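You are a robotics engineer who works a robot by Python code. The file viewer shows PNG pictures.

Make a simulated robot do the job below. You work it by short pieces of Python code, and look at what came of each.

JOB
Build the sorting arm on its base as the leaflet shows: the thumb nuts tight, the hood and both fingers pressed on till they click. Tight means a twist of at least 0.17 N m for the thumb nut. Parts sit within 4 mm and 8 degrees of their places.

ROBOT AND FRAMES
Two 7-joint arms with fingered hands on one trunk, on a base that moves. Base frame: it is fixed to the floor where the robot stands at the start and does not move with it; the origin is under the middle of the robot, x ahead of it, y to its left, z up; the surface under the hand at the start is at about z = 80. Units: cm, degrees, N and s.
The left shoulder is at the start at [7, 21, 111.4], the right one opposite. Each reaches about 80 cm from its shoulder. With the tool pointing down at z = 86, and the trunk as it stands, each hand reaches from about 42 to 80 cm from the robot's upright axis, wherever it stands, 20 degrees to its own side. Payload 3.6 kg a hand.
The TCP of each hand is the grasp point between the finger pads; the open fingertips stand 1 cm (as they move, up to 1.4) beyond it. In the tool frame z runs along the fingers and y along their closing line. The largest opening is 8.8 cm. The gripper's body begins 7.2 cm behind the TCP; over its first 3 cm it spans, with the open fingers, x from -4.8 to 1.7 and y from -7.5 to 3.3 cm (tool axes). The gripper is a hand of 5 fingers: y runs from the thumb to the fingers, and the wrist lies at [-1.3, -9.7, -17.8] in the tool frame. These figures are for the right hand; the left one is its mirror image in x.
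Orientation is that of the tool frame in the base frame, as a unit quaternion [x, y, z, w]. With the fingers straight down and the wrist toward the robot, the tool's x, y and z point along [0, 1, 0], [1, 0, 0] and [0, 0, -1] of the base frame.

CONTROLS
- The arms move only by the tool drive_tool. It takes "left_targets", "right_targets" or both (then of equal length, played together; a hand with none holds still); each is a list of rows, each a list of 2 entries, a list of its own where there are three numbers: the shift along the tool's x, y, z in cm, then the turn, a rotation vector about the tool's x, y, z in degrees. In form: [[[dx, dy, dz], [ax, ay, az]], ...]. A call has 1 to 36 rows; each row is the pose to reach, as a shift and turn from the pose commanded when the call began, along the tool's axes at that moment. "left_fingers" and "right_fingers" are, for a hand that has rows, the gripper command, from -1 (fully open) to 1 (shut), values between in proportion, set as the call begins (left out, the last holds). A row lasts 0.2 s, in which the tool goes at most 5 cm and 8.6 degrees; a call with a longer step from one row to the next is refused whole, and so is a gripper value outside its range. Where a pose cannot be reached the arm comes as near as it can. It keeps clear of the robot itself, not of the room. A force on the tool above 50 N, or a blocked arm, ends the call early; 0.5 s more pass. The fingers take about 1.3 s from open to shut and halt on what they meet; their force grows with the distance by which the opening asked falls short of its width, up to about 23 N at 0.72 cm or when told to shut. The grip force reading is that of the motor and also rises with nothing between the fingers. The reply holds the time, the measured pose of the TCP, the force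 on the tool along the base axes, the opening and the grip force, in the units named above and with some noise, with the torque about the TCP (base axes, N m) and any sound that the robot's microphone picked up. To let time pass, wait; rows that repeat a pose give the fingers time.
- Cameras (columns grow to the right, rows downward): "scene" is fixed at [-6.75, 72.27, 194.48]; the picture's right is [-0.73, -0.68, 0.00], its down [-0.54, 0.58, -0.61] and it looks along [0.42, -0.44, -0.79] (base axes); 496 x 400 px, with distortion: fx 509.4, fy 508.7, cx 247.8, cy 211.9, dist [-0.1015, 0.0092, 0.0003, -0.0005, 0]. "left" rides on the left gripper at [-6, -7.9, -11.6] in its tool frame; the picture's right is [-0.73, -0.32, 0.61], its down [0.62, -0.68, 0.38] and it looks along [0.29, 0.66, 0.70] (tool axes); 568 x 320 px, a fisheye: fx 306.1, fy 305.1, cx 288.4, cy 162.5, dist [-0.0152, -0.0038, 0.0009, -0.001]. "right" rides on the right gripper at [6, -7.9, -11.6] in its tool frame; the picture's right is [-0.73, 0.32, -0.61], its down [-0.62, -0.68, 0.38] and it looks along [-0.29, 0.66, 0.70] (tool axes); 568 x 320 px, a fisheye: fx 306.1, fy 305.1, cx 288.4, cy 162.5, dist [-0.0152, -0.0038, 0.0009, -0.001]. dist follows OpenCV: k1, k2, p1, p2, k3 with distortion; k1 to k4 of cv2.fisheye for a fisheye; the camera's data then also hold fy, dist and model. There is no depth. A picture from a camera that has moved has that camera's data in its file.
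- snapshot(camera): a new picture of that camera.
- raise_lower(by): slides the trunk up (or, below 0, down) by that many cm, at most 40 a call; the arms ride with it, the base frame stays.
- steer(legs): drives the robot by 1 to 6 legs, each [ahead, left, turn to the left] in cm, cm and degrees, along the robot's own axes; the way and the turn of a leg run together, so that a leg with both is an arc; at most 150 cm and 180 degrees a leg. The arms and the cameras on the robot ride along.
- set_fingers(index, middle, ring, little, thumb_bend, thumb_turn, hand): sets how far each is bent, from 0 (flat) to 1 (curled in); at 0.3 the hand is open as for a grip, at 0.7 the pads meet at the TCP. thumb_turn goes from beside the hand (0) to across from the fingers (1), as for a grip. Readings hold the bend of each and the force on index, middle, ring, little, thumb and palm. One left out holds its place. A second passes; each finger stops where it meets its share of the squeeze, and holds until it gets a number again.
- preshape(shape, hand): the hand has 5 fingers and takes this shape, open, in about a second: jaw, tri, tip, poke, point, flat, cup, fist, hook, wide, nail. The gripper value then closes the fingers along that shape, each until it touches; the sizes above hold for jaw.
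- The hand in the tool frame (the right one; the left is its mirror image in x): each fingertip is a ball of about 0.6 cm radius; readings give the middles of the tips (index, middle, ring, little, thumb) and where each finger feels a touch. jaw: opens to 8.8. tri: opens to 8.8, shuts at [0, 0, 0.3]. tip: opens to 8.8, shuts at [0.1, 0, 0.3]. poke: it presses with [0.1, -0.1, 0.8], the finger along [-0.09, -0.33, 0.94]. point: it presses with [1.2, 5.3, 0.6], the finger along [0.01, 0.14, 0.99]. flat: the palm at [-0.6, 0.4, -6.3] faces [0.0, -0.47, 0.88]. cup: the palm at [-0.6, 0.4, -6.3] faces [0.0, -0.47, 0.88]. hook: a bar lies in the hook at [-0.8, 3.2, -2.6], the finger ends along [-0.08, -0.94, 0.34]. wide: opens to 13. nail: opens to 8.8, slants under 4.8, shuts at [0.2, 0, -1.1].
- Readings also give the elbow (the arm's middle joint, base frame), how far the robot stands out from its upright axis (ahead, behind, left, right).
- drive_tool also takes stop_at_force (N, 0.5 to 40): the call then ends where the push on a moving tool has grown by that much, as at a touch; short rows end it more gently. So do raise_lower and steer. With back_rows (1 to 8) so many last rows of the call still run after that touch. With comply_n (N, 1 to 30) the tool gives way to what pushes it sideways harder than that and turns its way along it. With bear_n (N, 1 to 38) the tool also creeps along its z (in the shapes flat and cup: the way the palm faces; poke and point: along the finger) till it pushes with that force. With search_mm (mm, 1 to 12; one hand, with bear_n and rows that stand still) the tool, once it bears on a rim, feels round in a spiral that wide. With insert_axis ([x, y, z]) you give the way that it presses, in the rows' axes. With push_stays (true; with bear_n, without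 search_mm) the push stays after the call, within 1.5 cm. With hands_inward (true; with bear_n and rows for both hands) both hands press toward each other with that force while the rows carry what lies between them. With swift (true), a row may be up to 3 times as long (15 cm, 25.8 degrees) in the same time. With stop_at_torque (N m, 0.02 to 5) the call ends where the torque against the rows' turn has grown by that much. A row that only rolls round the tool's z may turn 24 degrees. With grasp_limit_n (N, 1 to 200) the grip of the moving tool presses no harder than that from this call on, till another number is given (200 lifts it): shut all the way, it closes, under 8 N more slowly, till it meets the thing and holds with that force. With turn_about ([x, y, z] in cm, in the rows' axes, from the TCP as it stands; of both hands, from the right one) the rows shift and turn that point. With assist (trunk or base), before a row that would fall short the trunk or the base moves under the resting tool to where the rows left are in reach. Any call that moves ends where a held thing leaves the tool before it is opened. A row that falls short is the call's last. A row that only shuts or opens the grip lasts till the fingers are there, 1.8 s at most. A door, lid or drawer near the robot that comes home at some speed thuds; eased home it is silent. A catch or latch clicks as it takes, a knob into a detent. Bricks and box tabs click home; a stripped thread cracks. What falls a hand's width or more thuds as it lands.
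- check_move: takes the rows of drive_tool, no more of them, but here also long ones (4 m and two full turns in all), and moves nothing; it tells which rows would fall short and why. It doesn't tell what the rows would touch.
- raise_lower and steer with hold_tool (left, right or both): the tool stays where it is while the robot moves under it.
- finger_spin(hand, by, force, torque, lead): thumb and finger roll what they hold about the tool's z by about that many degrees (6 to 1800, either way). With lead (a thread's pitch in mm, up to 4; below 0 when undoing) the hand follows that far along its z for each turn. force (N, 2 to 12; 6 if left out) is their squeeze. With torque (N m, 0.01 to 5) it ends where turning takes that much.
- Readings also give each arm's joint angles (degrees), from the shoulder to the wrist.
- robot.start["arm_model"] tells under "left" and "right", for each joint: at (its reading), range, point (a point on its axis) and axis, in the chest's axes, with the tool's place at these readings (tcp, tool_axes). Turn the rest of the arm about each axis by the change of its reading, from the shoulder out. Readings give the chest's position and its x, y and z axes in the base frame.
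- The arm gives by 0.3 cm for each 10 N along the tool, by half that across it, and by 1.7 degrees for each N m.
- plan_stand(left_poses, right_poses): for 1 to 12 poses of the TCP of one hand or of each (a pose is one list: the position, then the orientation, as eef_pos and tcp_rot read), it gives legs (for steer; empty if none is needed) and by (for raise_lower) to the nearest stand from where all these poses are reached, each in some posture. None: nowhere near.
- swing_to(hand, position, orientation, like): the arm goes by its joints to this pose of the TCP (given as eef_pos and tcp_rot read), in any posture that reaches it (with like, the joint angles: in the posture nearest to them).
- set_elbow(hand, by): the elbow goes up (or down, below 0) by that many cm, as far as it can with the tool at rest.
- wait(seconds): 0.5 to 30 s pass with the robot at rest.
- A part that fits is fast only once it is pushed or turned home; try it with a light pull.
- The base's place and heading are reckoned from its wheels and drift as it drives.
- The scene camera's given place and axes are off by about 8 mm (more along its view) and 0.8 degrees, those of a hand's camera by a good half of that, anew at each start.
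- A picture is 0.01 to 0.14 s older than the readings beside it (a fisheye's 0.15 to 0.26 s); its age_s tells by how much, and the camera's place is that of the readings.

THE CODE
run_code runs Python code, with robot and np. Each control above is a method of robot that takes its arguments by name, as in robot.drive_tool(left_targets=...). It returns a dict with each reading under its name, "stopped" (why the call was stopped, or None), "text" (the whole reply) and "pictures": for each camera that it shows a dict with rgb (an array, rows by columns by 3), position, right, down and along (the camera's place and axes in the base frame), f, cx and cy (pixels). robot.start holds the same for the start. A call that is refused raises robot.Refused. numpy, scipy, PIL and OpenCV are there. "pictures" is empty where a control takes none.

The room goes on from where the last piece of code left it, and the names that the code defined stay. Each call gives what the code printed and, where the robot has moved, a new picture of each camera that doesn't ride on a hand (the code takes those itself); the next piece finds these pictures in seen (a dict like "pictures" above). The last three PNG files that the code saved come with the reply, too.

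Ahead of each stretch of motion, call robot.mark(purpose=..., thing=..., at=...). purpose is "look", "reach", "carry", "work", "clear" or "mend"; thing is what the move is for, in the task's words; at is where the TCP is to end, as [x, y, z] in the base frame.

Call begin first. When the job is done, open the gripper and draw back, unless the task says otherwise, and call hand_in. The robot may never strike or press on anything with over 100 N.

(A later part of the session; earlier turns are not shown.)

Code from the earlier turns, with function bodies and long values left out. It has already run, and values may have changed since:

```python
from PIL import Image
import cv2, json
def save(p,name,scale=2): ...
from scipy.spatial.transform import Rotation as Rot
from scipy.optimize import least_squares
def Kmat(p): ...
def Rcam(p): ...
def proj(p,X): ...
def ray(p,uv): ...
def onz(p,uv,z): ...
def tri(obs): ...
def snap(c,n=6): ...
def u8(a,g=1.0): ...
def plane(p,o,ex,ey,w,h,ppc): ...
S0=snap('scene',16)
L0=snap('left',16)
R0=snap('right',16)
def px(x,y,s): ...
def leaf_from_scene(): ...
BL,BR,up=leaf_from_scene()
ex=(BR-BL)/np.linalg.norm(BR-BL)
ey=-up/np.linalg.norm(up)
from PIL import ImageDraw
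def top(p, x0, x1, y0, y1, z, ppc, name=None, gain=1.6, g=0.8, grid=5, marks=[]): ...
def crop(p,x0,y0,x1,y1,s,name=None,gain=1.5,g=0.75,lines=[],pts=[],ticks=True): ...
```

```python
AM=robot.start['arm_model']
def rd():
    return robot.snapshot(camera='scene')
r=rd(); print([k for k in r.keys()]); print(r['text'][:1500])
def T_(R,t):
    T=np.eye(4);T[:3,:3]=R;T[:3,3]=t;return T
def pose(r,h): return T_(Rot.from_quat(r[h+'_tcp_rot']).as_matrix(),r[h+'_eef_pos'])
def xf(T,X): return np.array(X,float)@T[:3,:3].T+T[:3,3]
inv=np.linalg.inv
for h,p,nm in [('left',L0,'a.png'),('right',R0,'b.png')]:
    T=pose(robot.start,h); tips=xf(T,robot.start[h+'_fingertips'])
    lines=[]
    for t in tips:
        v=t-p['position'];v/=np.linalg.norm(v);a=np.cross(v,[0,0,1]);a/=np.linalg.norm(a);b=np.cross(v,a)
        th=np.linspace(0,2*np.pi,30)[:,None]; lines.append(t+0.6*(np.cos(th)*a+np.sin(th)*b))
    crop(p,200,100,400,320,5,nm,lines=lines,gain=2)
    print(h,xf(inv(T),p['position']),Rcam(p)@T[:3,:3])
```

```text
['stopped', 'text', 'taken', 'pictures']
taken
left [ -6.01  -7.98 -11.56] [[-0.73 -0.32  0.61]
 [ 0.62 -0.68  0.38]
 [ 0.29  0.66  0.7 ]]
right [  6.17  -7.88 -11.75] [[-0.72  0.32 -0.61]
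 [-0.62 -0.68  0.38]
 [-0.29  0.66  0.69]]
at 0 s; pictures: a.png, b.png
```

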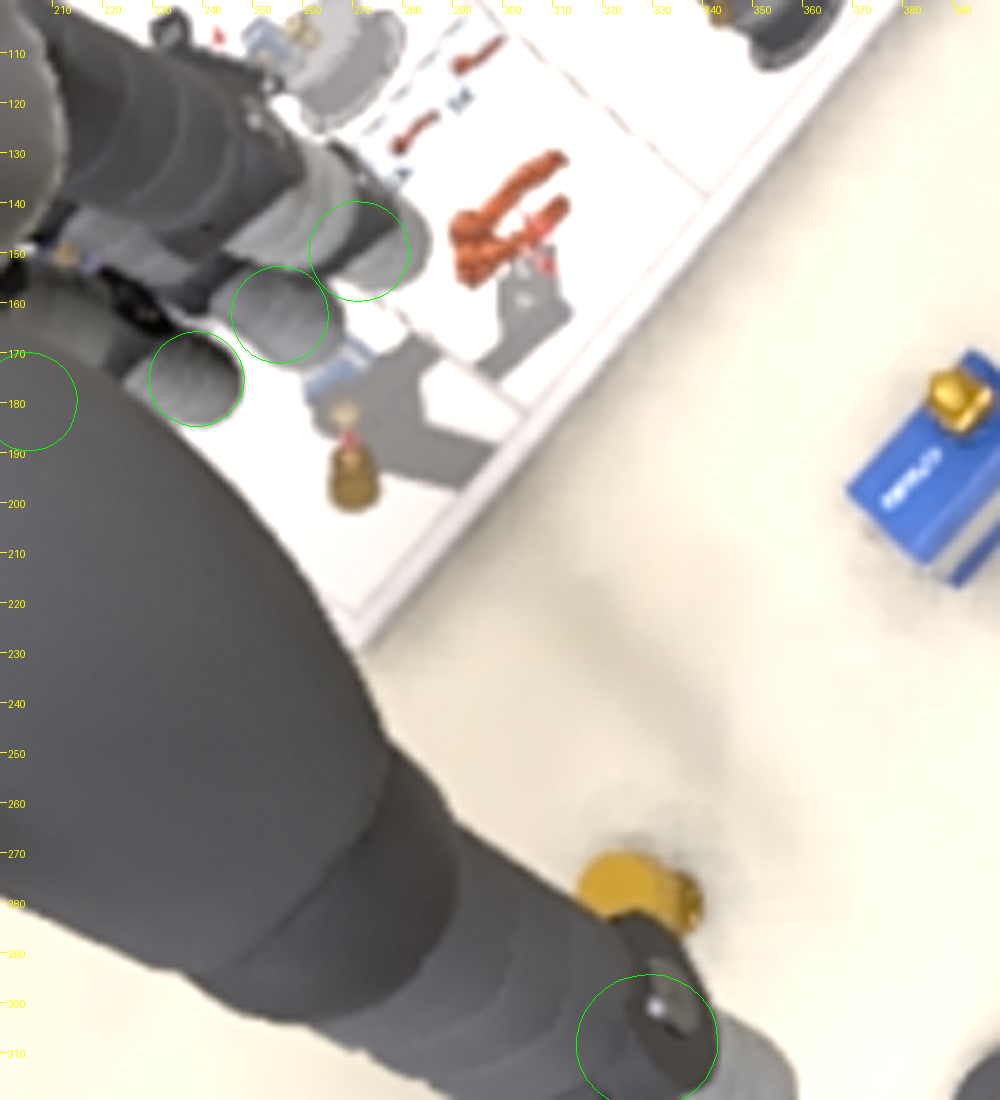

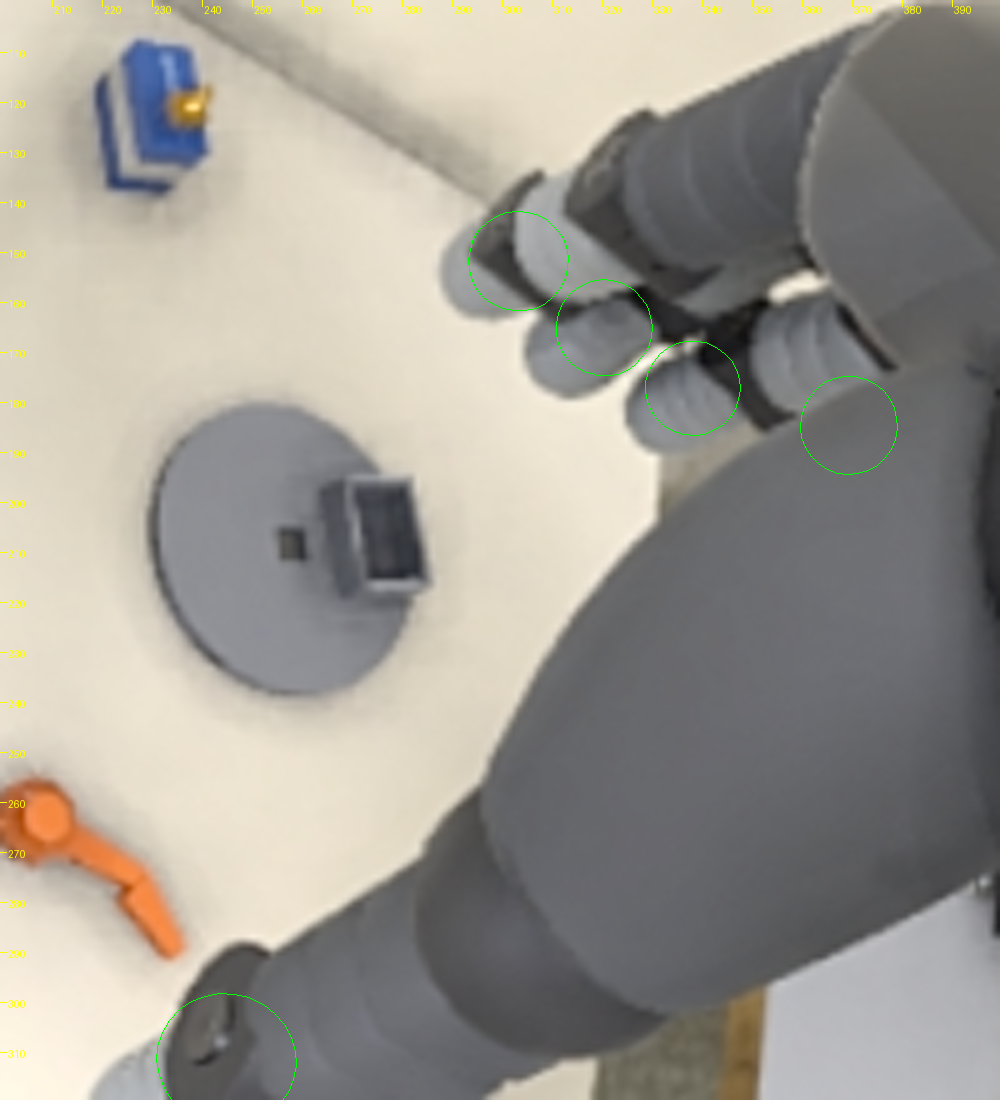

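```python
ps=[robot.snapshot(camera='right') for i in range(6)]
for q in ps: print(np.round(q['pictures']['right']['position'],3).tolist(),np.round(q['pictures']['right']['along'],4).tolist())
print(ps[0]['taken'])
def rv(ax,deg): 
    ax=np.array(ax,float); return Rot.from_rotvec(ax/np.linalg.norm(ax)*np.radians(deg)).as_matrix()
def fk(h,q,full=False):
    m=AM[h]; T=np.eye(4); pts=[];axs=[]
    for i in range(7):
        a=np.array(m['axis'][i]);p=np.array(m['point'][i])
        pts.append(xf(T,p));axs.append(T[:3,:3]@a)
        R=rv(a,q[i]-m['at'][i]); T=T@T_(R,p-R@p)
    Tt=T@T_(np.array(m['tool_axes']).T,m['tcp'])
    return (Tt,np.array(pts),np.array(axs)) if full else Tt
def chestT(r): return T_(np.array(r['chest axes']).T,r['chest position'])
def ik(h,Tw,C,q0,it=60,w=0.3):
    Tt=inv(C)@Tw; rg=np.array(AM[h]['range']); q=np.array(q0,float); mid=rg.mean(1); half=(rg[:,1]-rg[:,0])/2
    for k in range(it):
        T,p,a=fk(h,q,True)
        e=np.r_[Tt[:3,3]-T[:3,3],20*Rot.from_matrix(Tt[:3,:3]@T[:3,:3].T).as_rotvec()]
        J=np.r_[np.cross(a,T[:3,3]-p).T,20*a.T]
        free=np.ones(7,bool)
        for _ in range(3):
            Jf=J*free; Jp=Jf.T@inv(Jf@Jf.T+0.5*np.eye(6)); g=-((q-mid)/half)**7*w*(k<it-10)
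            dq=np.degrees(Jp@e+(np.eye(7)-Jp@Jf)@(g*free))
            bad=((q<=rg[:,0])&(dq<0))|((q>=rg[:,1])&(dq>0))
            if not bad.any(): break
            free&=~bad
        dq*=min(1,15/max(1e-6,np.abs(dq).max())); q=np.clip(q+dq,rg[:,0],rg[:,1])
    T,p,a=fk(h,q,True)
    err=np.linalg.norm(Tt[:3,3]-T[:3,3])+np.degrees(np.linalg.norm(Rot.from_matrix(Tt[:3,:3]@T[:3,:3].T).as_rotvec()))/3
    return q,err,xf(C,p[3]),np.min(np.minimum(q-rg[:,0],rg[:,1]-q))
RD=np.array([[0,1,0],[1,0,0],[0,0,-1.]]).T
def down(yaw): return rv([0,0,1],yaw)@RD
C0=chestT(robot.start)
for h,pos in [('left',[46,37,83]),('left',[46,18,84]),('right',[46,17,88]),('right',[51,-2,84]),('right',[76,-15,83])]:
    for yaw in [-120,-77,-45,0,13,45,103,140]:
        q,e,el,mg=ik(h,T_(down(yaw),pos),C0,robot.start[h+'_joint angles'],it=100)
        print(h,pos,yaw,np.round(q),round(e,2),np.round(el),round(mg))
```

```text
[47.18, 1.35, 123.78] [0.6567, -0.2918, -0.6954]
[47.18, 1.35, 123.78] [0.6567, -0.2918, -0.6954]
[47.18, 1.35, 123.78] [0.6567, -0.2918, -0.6954]
[47.18, 1.35, 123.78] [0.6567, -0.2918, -0.6954]
[47.18, 1.35, 123.78] [0.6567, -0.2918, -0.6954]
[47.18, 1.35, 123.78] [0.6567, -0.2918, -0.6954]

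left [46, 37, 83] -120 [ -66.  134.   20.   72.  164.  -74. -136.] 0.0 [ 28.  43. 118.] 0
left [46, 37, 83] -77 [-61. 113.  30.  88. 149. -51. -93.] 0.0 [ 20.  49. 116.] 5
left [46, 37, 83] -45 [-47. 105.  18. 103. 127. -29. -50.] 0.0 [ 15.  51. 116.] 19
left [46, 37, 83] 0 [-37. 111.   4. 119.  42. -29.  74.] 0.0 [ 16.  50. 119.] 25
left [46, 37, 83] 13 [-40. 115.   7. 121.  37. -39.  94.] 0.0 [ 18.  49. 120.] 23
left [46, 37, 83] 45 [-50. 127.  15. 121.  47. -59. 125.] 0.0 [ 23.  45. 122.] 16
left [46, 37, 83] 103 [-59. 145.  21. 103.  92. -72. 157.] 0.0 [ 30.  38. 122.] 2
left [46, 37, 83] 140 [-65. 147.  23.  86. 116. -81. 170.] 0.0 [ 32.  37. 120.] 0
left [46, 18, 84] -120 [ -66.  145.   33.   91.  162.  -55. -113.] 0.0 [ 32.  37. 120.] 0
left [46, 18, 84] -77 [-64. 130.  37. 108. 138. -27. -61.] 0.0 [ 27.  44. 118.] 2
left [46, 18, 84] -45 [-55. 134.  24. 121.  51. -13.  53.] 0.0 [ 27.  42. 122.] 11
left [46, 18, 84] 0 [-60. 140.  32. 129.  37. -52. 112.] 0.0 [ 29.  40. 122.] 6
left [46, 18, 84] 13 [-62. 143.  36. 129.  43. -61. 122.] 0.0 [ 31.  38. 121.] 4
left [46, 18, 84] 45 [-66. 147.  44. 124.  61. -76. 141.] 1.78 [ 32.  36. 120.] 0
left [46, 18, 84] 103 [-66. 147.  47. 112.  94. -81. 172.] 7.14 [ 32.  36. 121.] 0
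left [46, 18, 84] 140 [-66. 147.  42.  95. 122. -81. 172.] 10.8 [ 32.  36. 120.] 0
right [46, 17, 88] -120 [ 112.  -23. -133.   60.  144.  -81.  172.] 11.09 [ 33.  -7. 120.] 0
right [46, 17, 88] -77 [ 111.  -23. -123.   70.  111.  -81.  158.] 7.71 [ 33.  -7. 120.] 0
right [46, 17, 88] -45 [ 109.  -23. -120.   74.   93.  -81.  138.] 3.54 [ 33.  -7. 119.] 0
right [46, 17, 88] 0 [ 106.  -14. -115.   87.   69.  -71.  110.] 0.0 [ 35. -11. 118.] 9
right [46, 17, 88] 13 [ 102.   -9. -112.   91.   62.  -67.   99.] 0.0 [ 36. -14. 117.] 14
right [46, 17, 88] 45 [ 89.   3. -99.  94.  57. -57.  58.] 0.0 [ 38. -20. 111.] 24
right [46, 17, 88] 103 [ 81.   2. -89.  73. 103. -58. -38.] 0.0 [ 37. -19. 107.] 23
right [46, 17, 88] 140 [ 87. -13. -98.  44. 130. -80. -89.] 0.0 [ 36. -11. 109.] 1
right [51, -2, 84] -120 [ 110.  -14. -147.   67.  137.  -81.  172.] 2.97 [ 35. -12. 119.] 0
right [51, -2, 84] -77 [ 110.  -11. -138.   78.  108.  -80.  152.] 0.0 [ 36. -13. 119.] 1
right [51, -2, 84] -45 [ 110.   -2. -132.   94.   82.  -75.  140.] 0.0 [ 36. -18. 120.] 6
right [51, -2, 84] 0 [  97.   21. -116.  108.   49.  -68.  102.] 0.0 [ 37. -29. 114.] 13
right [51, -2, 84] 13 [  90.   27. -108.  109.   45.  -65.   84.] 0.0 [ 36. -33. 111.] 16
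right [51, -2, 84] 45 [ 76.  35. -90. 106.  57. -53.  33.] 0.0 [ 33. -36. 105.] 28
right [51, -2, 84] 103 [ 78.  28. -89.  81. 111. -62. -59.] 0.0 [ 35. -33. 105.] 19
right [51, -2, 84] 140 [  88.   13. -106.   60.  134.  -80. -103.] 0.0 [ 37. -25. 109.] 1
right [76, -15, 83] -120 [  85.   -9. -129.    6.  110.  -81.  134.] 15.91 [ 37. -14. 107.] 0
right [76, -15, 83] -77 [  84.   -4. -113.   18.   73.  -81.  105.] 8.12 [ 37. -16. 107.] 0
right [76, -15, 83] -45 [  81.   -2. -103.   17.   62.  -65.   77.] 3.49 [ 37. -17. 106.] 15
right [76, -15, 83] 0 [ 79.   3. -83.  15.  70. -45.  17.] 0.39 [ 37. -20. 106.] 13
right [76, -15, 83] 13 [ 78.   6. -83.  17.  82. -44.  -2.] 1.22 [ 37. -21. 105.] 15
right [76, -15, 83] 45 [ 76.   9. -75.  17. 102. -54. -49.] 4.64 [ 37. -23. 105.] 15
right [76, -15, 83] 103 [  79.   11.  -80.   17.  117.  -78. -100.] 13.22 [ 37. -24. 106.] 3
right [76, -15, 83] 140 [  85.   12. -101.   26.  128.  -76. -129.] 18.09 [ 37. -25. 108.] 5
at 0 s; pictures: none, as the robot has not moved
```

```python
src=r'''
import numpy as np, cv2
from scipy.ndimage import map_coordinates, gaussian_filter
AXI={'x':(1,2,0),'y':(2,0,1),'z':(0,1,2)}
class Geo:
    def __init__(s,cam): s.X=[];s.D=[];s.S=[];s.cam=cam
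    def seg(s,a,b,n=8,m=0.1):
        a=np.array(a,float);b=np.array(b,float);t=np.linspace(m,1-m,n)[:,None]
        s.X.append(a+t*(b-a)); s.D.append(np.tile((b-a)/(np.linalg.norm(b-a)+1e-9),(n,1)))
    def poly(s,pts,n=8,close=True):
        for i in range(len(pts)-(0 if close else 1)): s.seg(pts[i],pts[(i+1)%len(pts)],n)
    def circ(s,c,r,ax='z',n=40,a0=0,a1=360):
        i,j,k=AXI[ax];E=np.eye(3);t=np.radians(np.linspace(a0,a1,n,endpoint=False))[:,None]
        s.X.append(np.array(c,float)+r*(np.cos(t)*E[i]+np.sin(t)*E[j])); s.D.append(-np.sin(t)*E[i]+np.cos(t)*E[j])
    def rect(s,lo,hi,v,ax='z',n=8):
        i,j,k=AXI[ax];pts=[]
        for a,b in [(lo[0],lo[1]),(hi[0],lo[1]),(hi[0],hi[1]),(lo[0],hi[1])]:
            p=np.zeros(3);p[i]=a;p[j]=b;p[k]=v;pts.append(p)
        s.poly(pts,n)
    def solid(s,lo,hi): s.S.append(('b',np.array(lo,float),np.array(hi,float)))
    def box(s,lo,hi,n=8,solid=True,bottom=True,nv=None):
        s.rect(lo[:2],hi[:2],hi[2],'z',n)
        if bottom: s.rect(lo[:2],hi[:2],lo[2],'z',n)
        for x in (lo[0],hi[0]):
            for y in (lo[1],hi[1]): s.seg([x,y,lo[2]],[x,y,hi[2]],nv or n)
        if solid: s.solid(lo,hi)
    def cyl(s,c,r,h0,h1,ax='z',n=40,ns=6,caps=(1,1),solid=True):
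        i,j,k=AXI[ax];E=np.eye(3);c=np.array(c,float);c[k]=0
        for h,f in zip((h0,h1),caps):
            if f: s.circ(c+h*E[k],r,ax,n)
        if ns:
            d=s.cam-c;D=np.hypot(d[i],d[j]);a=np.arctan2(d[j],d[i]);b=np.arccos(min(1,r/max(D,1e-6)))
            for t in (a+b,a-b):
                p=c+r*(np.cos(t)*E[i]+np.sin(t)*E[j]); s.seg(p+h0*E[k],p+h1*E[k],ns)
        if solid: s.S.append(('c',c,r,min(h0,h1),max(h0,h1),ax))
def occl(X,cam,S,eps=0.015):
    hid=np.zeros(len(X),bool);d=cam-X;d=np.where(np.abs(d)<1e-9,1e-9,d)
    for so in S:
        if so[0]=='b':
            t0=(so[1]+eps-X)/d;t1=(so[2]-eps-X)/d
            a=np.minimum(t0,t1).max(1);b=np.maximum(t0,t1).min(1)
        else:
            _,c,r,h0,h1,ax=so;i,j,k=AXI[ax];o=X-c
            A=d[:,i]**2+d[:,j]**2;B=o[:,i]*d[:,i]+o[:,j]*d[:,j];C=o[:,i]**2+o[:,j]**2-(r-eps)**2
            q=B*B-A*C;sq=np.sqrt(np.maximum(q,0))
            t0=(h0+eps-o[:,k])/d[:,k];t1=(h1-eps-o[:,k])/d[:,k]
            a=np.maximum((-B-sq)/A,np.minimum(t0,t1));b=np.where(q>0,np.minimum((-B+sq)/A,np.maximum(t0,t1)),-1)
        hid|=(b>np.maximum(a,0))&(a<1)
    return hid
'''
exec(src)
PAR={}; SIG={}; PRI={}
def setp(sig=None,**kw):
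    for k,v in kw.items():
        PAR[k]=np.atleast_1d(np.array(v,float)); PRI[k]=PAR[k].copy()
        if sig is not None: SIG[k]=np.broadcast_to(np.array(sig,float),PAR[k].shape).copy()
def d6(v): return T_(Rot.from_rotvec(np.radians(v[3:6])).as_matrix(),v[:3])
for c in ['left','right']: setp([.4,.4,.4,.4,.4,.4],**{'cam_'+c:np.zeros(6)})
setp([.8,.8,1.2,.8,.8,.8],cam_scene=np.zeros(6))
VIEW={}
def addview(name,p,c,mask=None,stand=None):
    p['c']=c;p['name']=name;p['T0']=T_(Rcam(p).T,p['position']);p['mask']=mask;p['stand']=stand
    p['sm']=gaussian_filter(np.sqrt(np.maximum(p['rgb'],0))*16,(0.6,0.6,0))
    setp([.03,.03,.03,.06,.06,.06] if c!='scene' else 1e-3,**{'v_'+name:np.zeros(6)}); VIEW[name]=p; return p
def camT(p):
    T=p['T0']@d6(PAR['cam_'+p['c']])@d6(PAR['v_'+p['name']])
    if p['stand']: T=standT(p['stand'])@T
    return T
def standT(s):
    v=PAR[s]; c=np.array([46,17,80.]); return T_(np.eye(3),c)@d6(v)@T_(np.eye(3),-c)
def cal(p):
    if isinstance(p,str): p=VIEW[p]
    T=camT(p);q=dict(p);q['position']=T[:3,3];q['right'],q['down'],q['along']=T[:3,:3].T;return q
def projc(p,c):
    d=p['dist']
    if p['model']=='fisheye':
        r=np.hypot(c[:,0],c[:,1]); th=np.arctan2(r,c[:,2]);t2=th*th
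        s=th*(1+t2*(d[0]+t2*(d[1]+t2*(d[2]+t2*d[3]))))/np.maximum(r,1e-9); x=c[:,0]*s; y=c[:,1]*s
    else:
        a=c[:,0]/c[:,2]; b=c[:,1]/c[:,2]; r2=a*a+b*b;k=1+d[0]*r2+d[1]*r2**2
        x=a*k+2*d[2]*a*b+d[3]*(r2+2*a*a); y=b*k+d[2]*(r2+2*b*b)+2*d[3]*a*b
    return np.c_[p['f']*x+p['cx'],p['fy']*y+p['cy']]
class Ob:
    def __init__(s,view,model,Tf,w=1.0,occ=()):
        s.v=VIEW[view];s.model=model;s.Tf=Tf;s.w=w;s.occ=occ;s.idx=None
    def geo(s):
        M=inv(camT(s.v))@s.Tf(); g=Geo(inv(M)[:3,3]); s.model(g); return M,g,np.vstack(g.X),np.vstack(g.D)
    def visible(s):
        M,g,X,D=s.geo();uv=projc(s.v,xf(M,X));t=projc(s.v,xf(M,X+0.01*D))-uv;tn=np.linalg.norm(t,axis=1)
        n=np.c_[-t[:,1],t[:,0]]/(tn[:,None]+1e-12);H,W=s.v['rgb'].shape[:2]
        ok=~occl(X,g.cam,g.S)&(uv[:,0]>3)&(uv[:,0]<W-4)&(uv[:,1]>3)&(uv[:,1]<H-4)
        for m2,T2 in s.occ:
            A=inv(T2())@s.Tf();g2=Geo(xf(A,g.cam));m2(g2);ok&=~occl(xf(A,X),g2.cam,g2.S)
        if s.v['mask'] is not None:
            ok&=~s.v['mask'][np.clip(uv[:,1].round().astype(int),0,H-1),np.clip(uv[:,0].round().astype(int),0,W-1)]
        return uv,n,ok
    def measure(s,win,thr=2.5):
        uv,n,ok=s.visible();idx=np.where(ok)[0];uv=uv[idx];n=n[idx]
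        st=np.arange(-win-.5,win+.51,.25);t=np.c_[n[:,1],-n[:,0]];pr=0
        for o in (-.8,0,.8):
            Q=uv[:,None]+st[None,:,None]*n[:,None]+o*t[:,None]
            pr=pr+np.stack([map_coordinates(s.v['sm'][...,c],[Q[...,1],Q[...,0]],order=3,mode='nearest') for c in range(3)],-1)/3
        G=np.linalg.norm(pr[:,2:]-pr[:,:-2],axis=-1)*2/np.sqrt(3);sc=st[1:-1]
        pk=np.zeros_like(G,bool);pk[:,1:-1]=(G[:,1:-1]>G[:,:-2])&(G[:,1:-1]>=G[:,2:])
        score=np.where(pk,np.sqrt(G)*np.exp(-.5*(sc/(win*.7))**2),0);k=np.clip(score.argmax(1),1,len(sc)-2);a=np.arange(len(k))
        g0,g1,g2=G[a,k-1],G[a,k],G[a,k+1];off=sc[k]+.25*np.clip(.5*(g0-g2)/(g0-2*g1+g2-1e-9),-1,1)
        good=(score.max(1)>0)&(g1>thr) if len(k) else np.zeros(0,bool)
        s.idx=idx[good];s.n=n[good];s.m=(uv+off[:,None]*n)[good];s.wt=np.clip(g1[good]/10,.3,1)*s.w
    def res(s):
        M,g,X,D=s.geo();return ((projc(s.v,xf(M,X[s.idx]))-s.m)*s.n).sum(1)
class Pt:
    def __init__(s,view,Xf,uv,w=2.0): s.v=VIEW[view];s.Xf=Xf;s.uv=np.array(uv,float).reshape(-1,2);s.wt=w
    def measure(s,win): pass
    def res(s): return (projc(s.v,xf(inv(camT(s.v)),np.atleast_2d(s.Xf())))-s.uv).ravel()
def fit(obs,free,wins=(4,3,2,1.5,1.5),pr=True,extra=None):
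    def get(): return np.concatenate([PAR[k] for k in free])
    def put(x):
        i=0
        for k in free: n=len(PAR[k]);PAR[k]=x[i:i+n].copy();i+=n
    sg=np.concatenate([SIG[k] for k in free]);p0=np.concatenate([PRI[k] for k in free])
    for win in wins:
        for o in obs:o.measure(win)
        for it in range(3):
            x=get();rs=[o.res() for o in obs];W=np.concatenate([o.wt/np.sqrt(1+(r/(max(win,1.2)*.35))**2)/.8 if isinstance(o,Ob) else o.wt*np.ones(len(r)) for o,r in zip(obs,rs)])
            F=lambda:np.r_[np.concatenate([o.res() for o in obs])*W,extra() if extra else []]
            r0=F();J=np.zeros((len(r0),len(x)))
            for j in range(len(x)):
                if sg[j]<2e-3: continue
                y=x.copy();y[j]+=1e-3;put(y);J[:,j]=(F()-r0)/1e-3
            Hh=J.T@J+np.diag(1/sg**2);put(x-np.linalg.solve(Hh,J.T@r0+(x-p0)/sg**2))
    sd=np.sqrt(np.diag(inv(Hh)));i=0
    if pr:
        print(' '.join('%s:%d/%.2f'%(o.v['name'],len(o.res()),np.median(np.abs(o.res())) if len(o.res()) else 0) for o in obs))
        for k in free:
            n=len(PAR[k])
            if not k.startswith('v_'): print(' ',k,PAR[k],'+-',sd[i:i+n])
            i+=n
def show(obs,name,s=None,pad=12,gain=1.5,box=None,dots=True,size=1000):
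    v=obs[0].v;U=[o.visible() for o in obs];uv=np.vstack([u[0][u[2]] for u in U]);H,W=v['rgb'].shape[:2]
    x0,y0,x1,y1=box or (max(0,int(uv[:,0].min()-pad)),max(0,int(uv[:,1].min()-pad)),min(W,int(uv[:,0].max()+pad)),min(H,int(uv[:,1].max()+pad)))
    s=s or max(2,min(10,int(size/max(x1-x0,y1-y0))));I=crop(v,x0,y0,x1,y1,s,gain=gain);d=ImageDraw.Draw(I)
    if dots:
        for q in uv:
            a,b=(q[0]-x0+.5)*s-.5,(q[1]-y0+.5)*s-.5;d.ellipse([a-1.2,b-1.2,a+1.2,b+1.2],fill=(0,255,0))
    if name:I.save(name)
    return I
def hcat(ims,name):
    I=Image.new('RGB',(sum(i.width for i in ims),max(i.height for i in ims)));x=0
    for i in ims:I.paste(i,(x,0));x+=i.width
    I.save(name)
def flat(k): return lambda:T_(rv([0,0,1],PAR[k][2]),[PAR[k][0],PAR[k][1],PAR['zt'][0]])
setp(.3,zt=80)
# servo: x along length (shaft at +x), z = shaft
setp(.5,sv=[4.6,2.4,3.6,1.1])
def m_servo(g):
    L,W,H,e=PAR['sv'];g.box([-L/2,-W/2,0],[L/2,W/2,H],n=10,nv=6)
setp(.5,bs=[6.5,.4,4.3,3.95,1.0]); setp(.5,bp=[-3.7,1.5,1.5,2.0,.25])
def m_base(g):
    R,h,r1,r0,hr=PAR['bs'];x0,x1,w,hp,t=PAR['bp']
    g.cyl([0,0,0],R,0,h,n=60,ns=0);g.circ([0,0,hr],r1,n=50);g.circ([0,0,hr],r0,n=50)
    g.box([x0,-w,h],[x1,w,hp],n=10,nv=4,bottom=False);g.rect([x0+t,-w+t],[x1-t,w-t],hp,n=10)
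addview('S0',S0,'scene');addview('L0',L0,'left');addview('R0',R0,'right')
setp([3,3,20],A=[45.5,37.5,-77],base=[46.3,17.2,-77])
cp=lambda x,y,o=(355,45),s=5:[(x+.5)/s-.5+o[0],(y+.5)/s-.5+o[1]]
def svc():
    L,W,H,e=PAR['sv'];return xf(flat('A')(),[[-L/2,W/2,H],[L/2,W/2,H],[L/2,-W/2,H],[-L/2,-W/2,H],[-L/2,-W/2,0],[L/2,-W/2,0]])
def bpc():
    x0,x1,w,hp,t=PAR['bp'];return xf(flat('base')(),[[x0,w,hp],[x1,w,hp],[x1,-w,hp],[x0,-w,hp]])
fit([Pt('L0',svc,[cp(70,763),cp(197,624),cp(262,682),cp(133,822),cp(181,863),cp(305,727)]),Pt('L0',bpc,[cp(678,272),cp(770,127),cp(870,178),cp(783,333)])],['A','sv','base','bp'],wins=(1,1))
oA=Ob('L0',m_servo,flat('A'));oB=Ob('L0',m_base,flat('base'))
hcat([show([oA],None,s=8),show([oB],None,s=8)],'a.png')
```

```text
L0:12/0.25 L0:8/0.14
  A [ 44.24  36.42 -78.84] +- [0.06 0.03 0.62]
  sv [4.39 2.28 3.5  1.1 ] +- [0.05 0.07 0.13 0.5 ]
  base [ 44.6   15.61 -76.57] +- [0.26 0.42 0.65]
  bp [-3.68  1.51  1.57  2.    0.25] +- [0.35 0.36 0.04 0.49 0.5 ]
at 0 s; pictures: a.png
```

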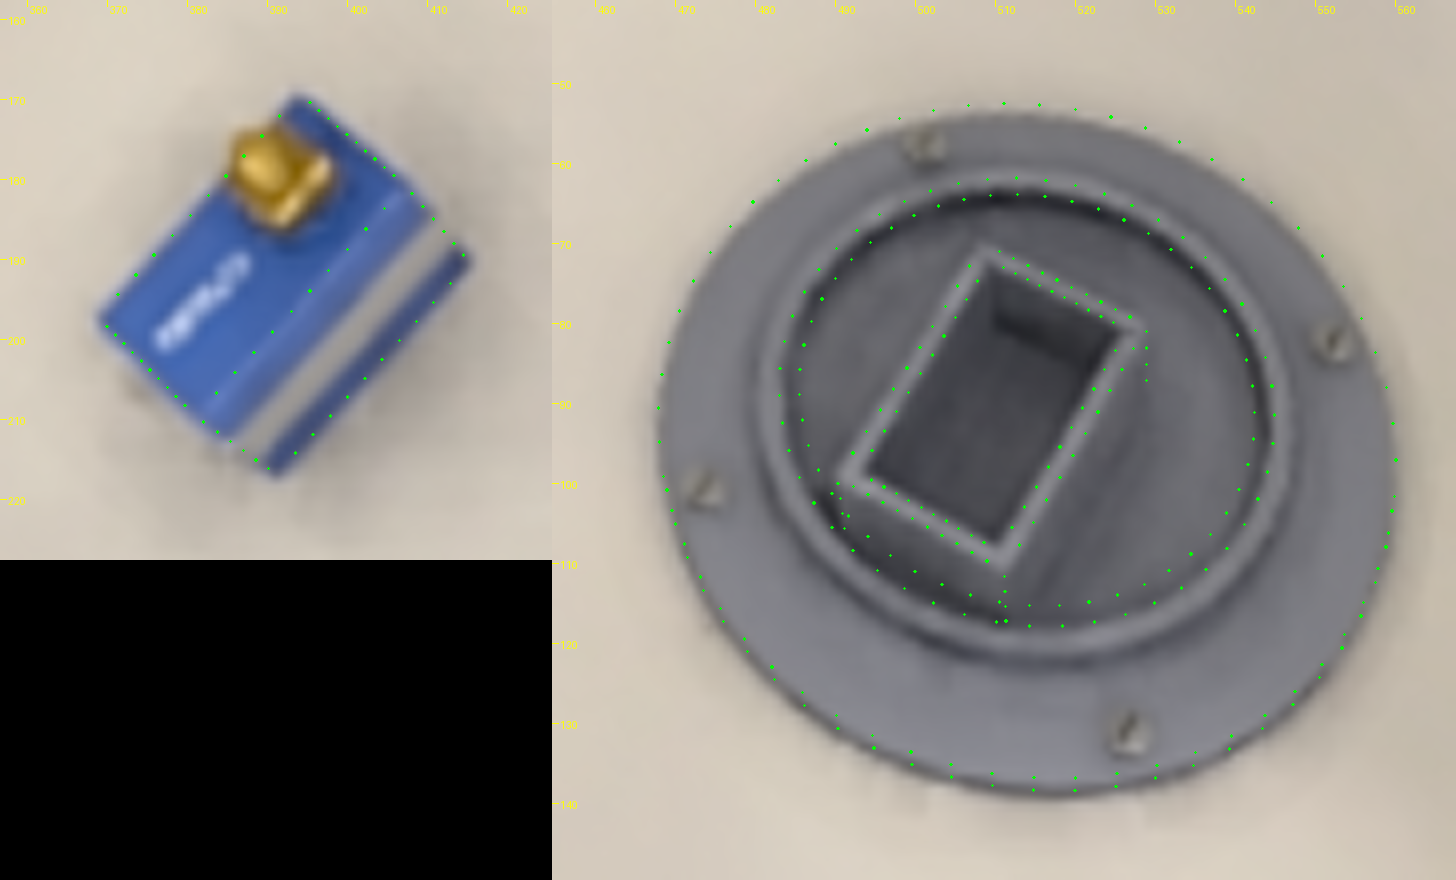

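```python
from scipy.spatial.transform import Slerp
from scipy.interpolate import PchipInterpolator
ST={'r':robot.start}; CMD={h:pose(robot.start,h) for h in ['left','right']}
def cur(h): return pose(ST['r'],h)
def dT(A,B):
    D=inv(A)@B; return np.r_[D[:3,3],np.degrees(Rot.from_matrix(D[:3,:3]).as_rotvec())]
def yawof(T): return np.degrees(np.arctan2(T[1,1],T[0,1]))
def rep(r,hs=('left','right'),tips=False):
    if r.get('stopped'): print('STOPPED:',r['stopped'])
    for h in hs:
        T=pose(r,h);print(h,'pos',T[:3,3],'z',T[:3,2],'yaw %.1f'%yawof(T),'F',r[h+'_force'],'M',r[h+'_torque'],'w',r[h+'_gripper_width'],'gf',r[h+'_gripper_force'],'ff',r[h+'_finger forces'],'q',np.round(r[h+'_joint angles']).astype(int).tolist(),'dcmd',dT(CMD[h],T))
        if tips: print('  tips',r[h+'_fingertips'],r[h+'_bend'])
    known=set(robot.start.keys())
    ex={k:v for k,v in r.items() if k not in known}
    ln=[l for l in r['text'].split('\n') if l.split(':')[0] not in known and l.split(':')[0] not in ex]
    if ex or ln: print('  extra',ex,ln)
    print('  t',r['time'],'chest',r['chest position'],r['robot x, y, heading'])
def upd(r,resync=()):
    ST['r']=r
    for h in resync: CMD[h]=pose(r,h)
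    return r
def curve(T0,wps,blend=3.0,N=400):
    Ts=[T0]+list(wps);P=np.array([T[:3,3] for T in Ts]);Rs=Rot.from_matrix([T[:3,:3] for T in Ts])
    ln=[max(np.linalg.norm(P[i+1]-P[i]),np.degrees((Rs[i].inv()*Rs[i+1]).magnitude())*0.58,1e-3) for i in range(len(Ts)-1)]
    s=np.r_[0,np.cumsum(ln)];u=np.linspace(0,s[-1],N)
    X=np.stack([np.interp(u,s,P[:,i]) for i in range(3)],1);Q=Slerp(s,Rs)(u).as_quat()
    for i in range(1,N):
        if Q[i]@Q[i-1]<0:Q[i]*=-1
    Y=np.c_[X,Q];Z=Y.copy();k=int(blend/s[-1]*N)
    if len(wps)>1 and k>0:
        for i in range(N):
            w=min(k,i,N-1-i);Z[i]=Y[i-w:i+w+1].mean(0)
    return (lambda f:(lambda v:T_(Rot.from_quat(v[3:]).as_matrix(),v[:3]))(np.array([np.interp(f,np.linspace(0,1,N),Z[:,j]) for j in range(7)]))),s[-1]
def prof(n):
    v=np.minimum(np.minimum(np.arange(1,n+1)/2.5,np.arange(n,0,-1)/3.0),1);return np.cumsum(v)/v.sum()
def plan(tg,step=4.0,blend=3.0,n=None):
    cs={h:curve(CMD[h],w,blend) for h,w in tg.items()};L=max(c[1] for c in cs.values())
    if n is None:
        n=1
        while np.diff(np.r_[0,prof(n)]).max()*L>step:n+=1
    return {h:[c[0](f) for f in prof(n)] for h,c in cs.items()}
def rows(h,Ts):
    return [[d[:3].tolist(),d[3:].tolist()] for d in (dT(CMD[h],T) for T in Ts)]
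def aslist(w): return [w] if isinstance(w,np.ndarray) else list(w)
def go(left=None,right=None,step=4.0,blend=3.0,n=None,lf=None,rf=None,hold=0,pr=True,**kw):
    tg={h:aslist(w) for h,w in (('left',left),('right',right)) if w is not None}
    pl=plan(tg,step,blend,n)
    for h in pl: pl[h]+= [pl[h][-1]]*hold
    N=len(list(pl.values())[0])
    for i in range(0,N,36):
        a={h+'_targets':rows(h,pl[h][i:i+36]) for h in pl}
        if lf is not None:a['left_fingers']=lf
        if rf is not None:a['right_fingers']=rf
        r=robot.drive_tool(**a,**kw);upd(r)
        for h in pl:
            CMD[h]=pl[h][min(i+36,N)-1]
        if pr: rep(r,list(pl))
        for h in pl:
            e=dT(CMD[h],pose(r,h))
            if r['stopped'] or 'bear_n' in kw or np.linalg.norm(e[:3])>0.5 or np.linalg.norm(e[3:])>2: CMD[h]=pose(r,h)
        if r['stopped']: break
    return r
def chk(left=None,right=None,blend=3.0):
    tg={h:aslist(w) for h,w in (('left',left),('right',right)) if w is not None}
    pl=plan(tg,4.5,blend)
    if len(list(pl.values())[0])>36: pl=plan(tg,4.5,blend,n=36)
    r=robot.check_move(**{h+'_targets':rows(h,pl[h]) for h in pl});print(r['text']);return r
def sh(T,d): T=T.copy();T[:3,3]+=np.array(d,float);return T
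def tl(T,d): return T@T_(np.eye(3),d)
def opn(w,mx=8.8): return float(np.clip(1-2*w/mx,-1,1))
def mark(p,t,at): robot.mark(purpose=p,thing=t,at=[round(float(v),1) for v in (at[:3,3] if isinstance(at,np.ndarray) and at.ndim==2 else at)])
def look(name,c,n=8,mask=None):
    p=addview(name,snap(c,n),c,mask,ST.get('stand'))
    if c!='scene':
        p['tool']=p['T0']@inv(MOUNT[c]) if c in globals().get('MOUNT',{}) else None
        p['read']=cur(c)
    return p
VIEW['L0']['read']=cur('left');VIEW['R0']['read']=cur('right')
Tg=T_(down(12),[44.3,36.4,91])
chk(left=Tg)
mark('reach','servo',[44.3,36.4,82.8])
r=upd(robot.preshape(shape='tri',hand='left'));rep(r,['left'],True)
r=go(left=Tg,lf=opn(5.5));rep(r,['left'],True)
L1=look('L1','left');print(dT(cur('left'),L1['T0']),dT(VIEW['L0']['read'],L0['T0']))
crop(L1,0,0,568,320,3,'a.png',gain=1.4)
```

```text
every row is in reach
left fingertips at the last pose, as now bent (base frame): [[49.0, 36.8, 90.9], [48.8, 38.2, 90.8], [48.5, 39.6, 91.1], [48.0, 40.8, 92.7], [39.2, 35.2, 91.0]]
left pos [ 35.98  39.07 103.18] z [-0. -0. -1.] yaw 0.1 F [-0.1, -0.5, 0.2] M [0.0, -0.02, -0.01] w 8.65 gf 0.2 ff [0.0, 0.0, 0.1, 0.1, 0.0, 0.1] q [-64, 74, 91, 134, 85, -81, 28] dcmd [-0.   -0.   -0.01 -0.   -0.   -0.  ]
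  tips [[-0.66, 4.85, 0.21], [0.76, 5.05, 0.36], [2.11, -0.69, -4.17], [3.11, -0.67, -4.75], [0.0, -4.98, 0.03]] [0.31, 0.3, 0.92, 0.93, 0.3, 0.97]
  t 0.9 chest [0.27, 0.25, 111.4] [0.14, 0.24, 0.1]
left pos [44.05 36.25 91.  ] z [ 0.  0. -1.] yaw 11.9 F [-0.1, -0.1, -0.5] M [-0.02, 0.0, -0.02] w 5.49 gf 0.1 ff [0.0, 0.1, 0.0, 0.1, 0.0, 0.0] q [-62, 90, 57, 130, 55, -64, 60] dcmd [-0.09 -0.28  0.   -0.16 -0.02  0.07]
  extra {"left joints allow a turn about the tool's z of": [140.0, -110.0]} []
  t 2.8 chest [0.24, 0.08, 111.27] [0.14, 0.24, 0.1]
left pos [44.05 36.25 91.  ] z [ 0.  0. -1.] yaw 11.9 F [-0.1, -0.1, -0.5] M [-0.02, 0.0, -0.02] w 5.49 gf 0.1 ff [0.0, 0.1, 0.0, 0.1, 0.0, 0.0] q [-62, 90, 57, 130, 55, -64, 60] dcmd [-0.09 -0.28  0.   -0.16 -0.02  0.07]
  tips [[-0.68, 3.28, 0.27], [0.73, 3.38, 0.27], [2.07, -0.6, -4.68], [3.1, -0.66, -5.23], [0.04, -3.35, 0.27]] [0.45, 0.45, 0.95, 0.96, 0.45, 0.99]
  extra {"left joints allow a turn about the tool's z of": [140.0, -110.0]} []
  t 2.8 chest [0.24, 0.08, 111.27] [0.14, 0.24, 0.1]
[  -5.88   -7.79  -11.62  -39.27  -45.77 -136.  ] [  -6.01   -7.98  -11.56  -39.36  -45.73 -136.09]
at 3 s; pictures: scene, a.png
```

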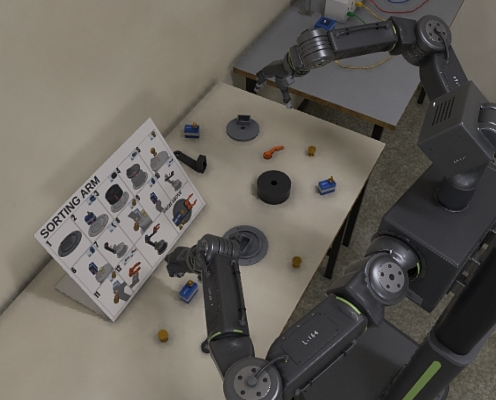

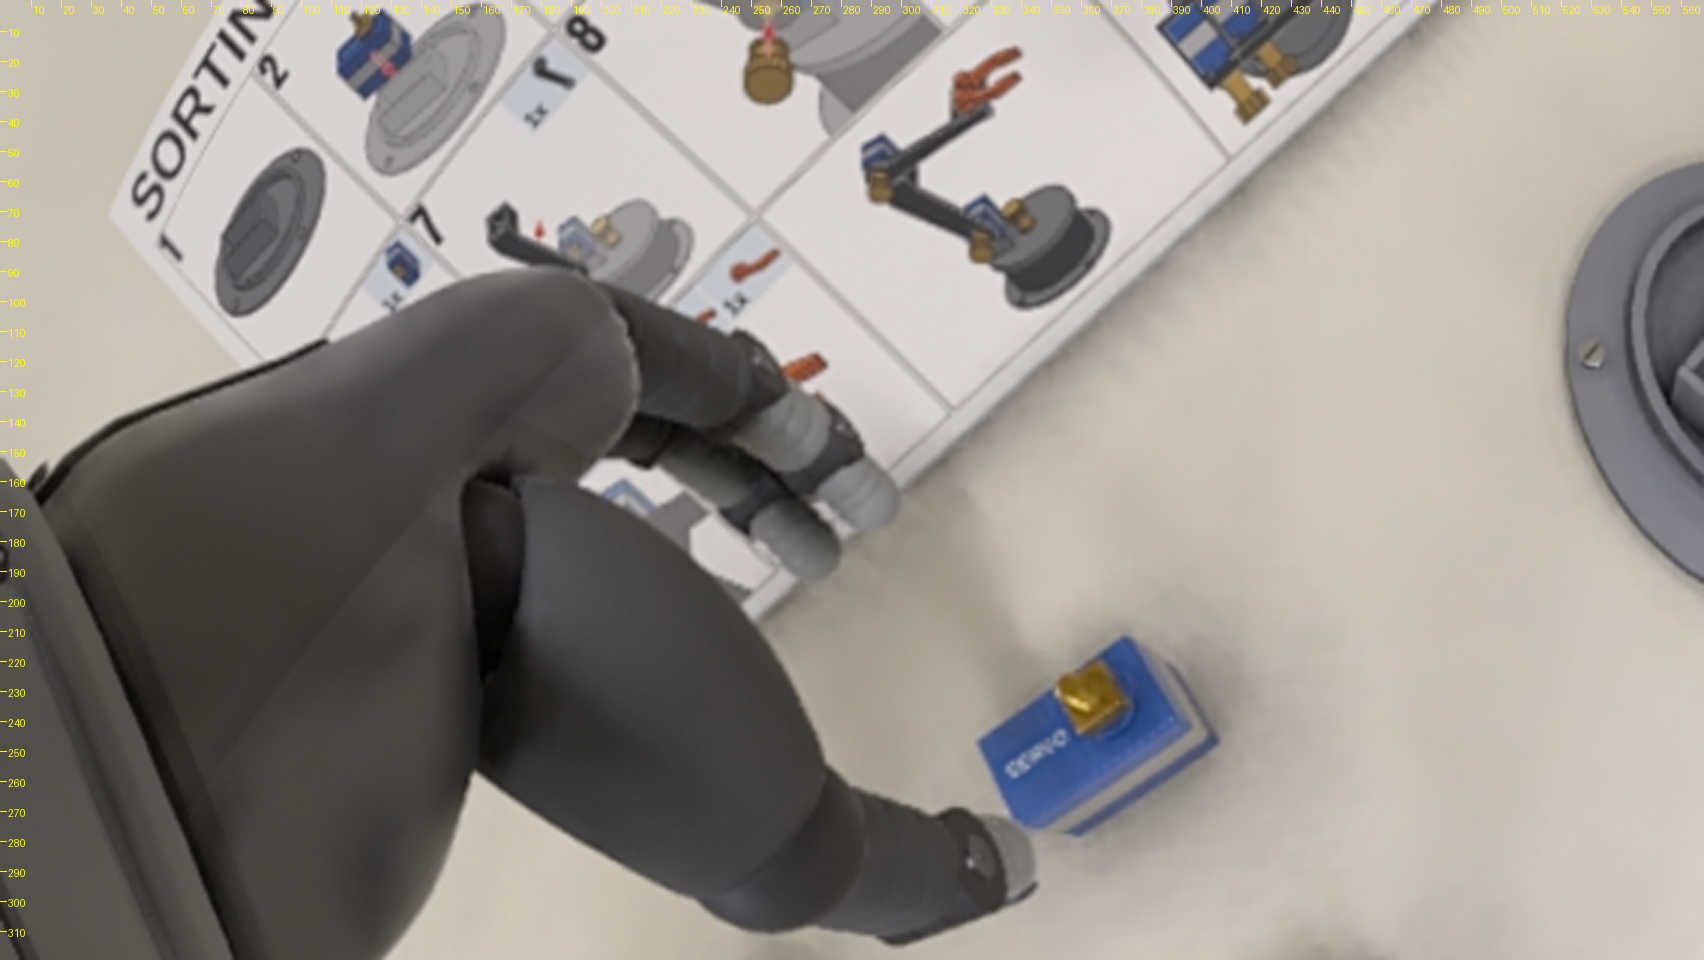

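```python
r=upd(robot.wait(seconds=0.5));rep(r)
p=robot.snapshot(camera='left')['pictures']['left'];print(p['position'],L1['position'],dT(cur('left'),T_(Rcam(p).T,p['position'])))
p=robot.snapshot(camera='right')['pictures']['right'];print(p['position'],R0['position'],dT(cur('right'),T_(Rcam(p).T,p['position'])))
S1=look('S1','scene',12)
def mk(polys,shape=(320,568),s=1):
    m=np.zeros(shape,np.uint8)
    for P_ in polys: cv2.fillPoly(m,[(np.array(P_)/s).astype(np.int32)],1)
    return m>0
L1['mask']=mk([[(0,440),(560,255),(780,320),(915,490),(840,600),(790,620),(880,770),(1050,820),(1050,960),(0,960)]],s=3)
o1=Ob('L1',m_servo,flat('A'));o2=Ob('L1',m_base,flat('base'))
hcat([show([o1],None,s=9),show([o2],None,s=5,pad=4),show([Ob('S1',m_base,flat('base'))],None,s=9,pad=9)],'a.png')
crop(S1,140,100,350,380,5,'b.png')
```

```text
left pos [44.09 36.27 90.99] z [ 0.  0. -1.] yaw 11.6 F [0.6, 0.4, 0.3] M [-0.02, 0.01, -0.03] w 5.49 gf 0.1 ff [0.1, 0.0, 0.1, 0.0, 0.0, 0.0] q [-62, 90, 57, 129, 55, -64, 59] dcmd [-0.08 -0.23  0.01 -0.25  0.06  0.39]
right pos [ 55.04  -4.78 112.  ] z [-0.  0. -1.] yaw 0.0 F [0.2, -0.3, 1.4] M [0.0, -0.04, 0.01] w 8.76 gf 0.0 ff [0.0, 0.0, 0.0, 0.0, 0.1, 0.1] q [122, 26, -97, 94, 84, -81, 69] dcmd [ 0.02  0.    0.01  0.   -0.    0.  ]
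  extra {'left_mean force': [-0.16, 0.02, 0.06], 'right_mean force': [0.26, 0.1, -0.07]} []
  t 3.3 chest [0.25, 0.08, 111.27] [0.14, 0.24, 0.1]
[ 37.74  28.9  102.56] [ 37.61  28.88 102.6 ] [  -5.93   -7.65  -11.61  -39.28  -45.45 -136.31]
[ 47.19   1.38 123.77] [ 47.18   1.35 123.78] [  6.18  -7.87 -11.75 -39.67  45.52 135.99]
at 3 s; pictures: scene, a.png, b.png
```

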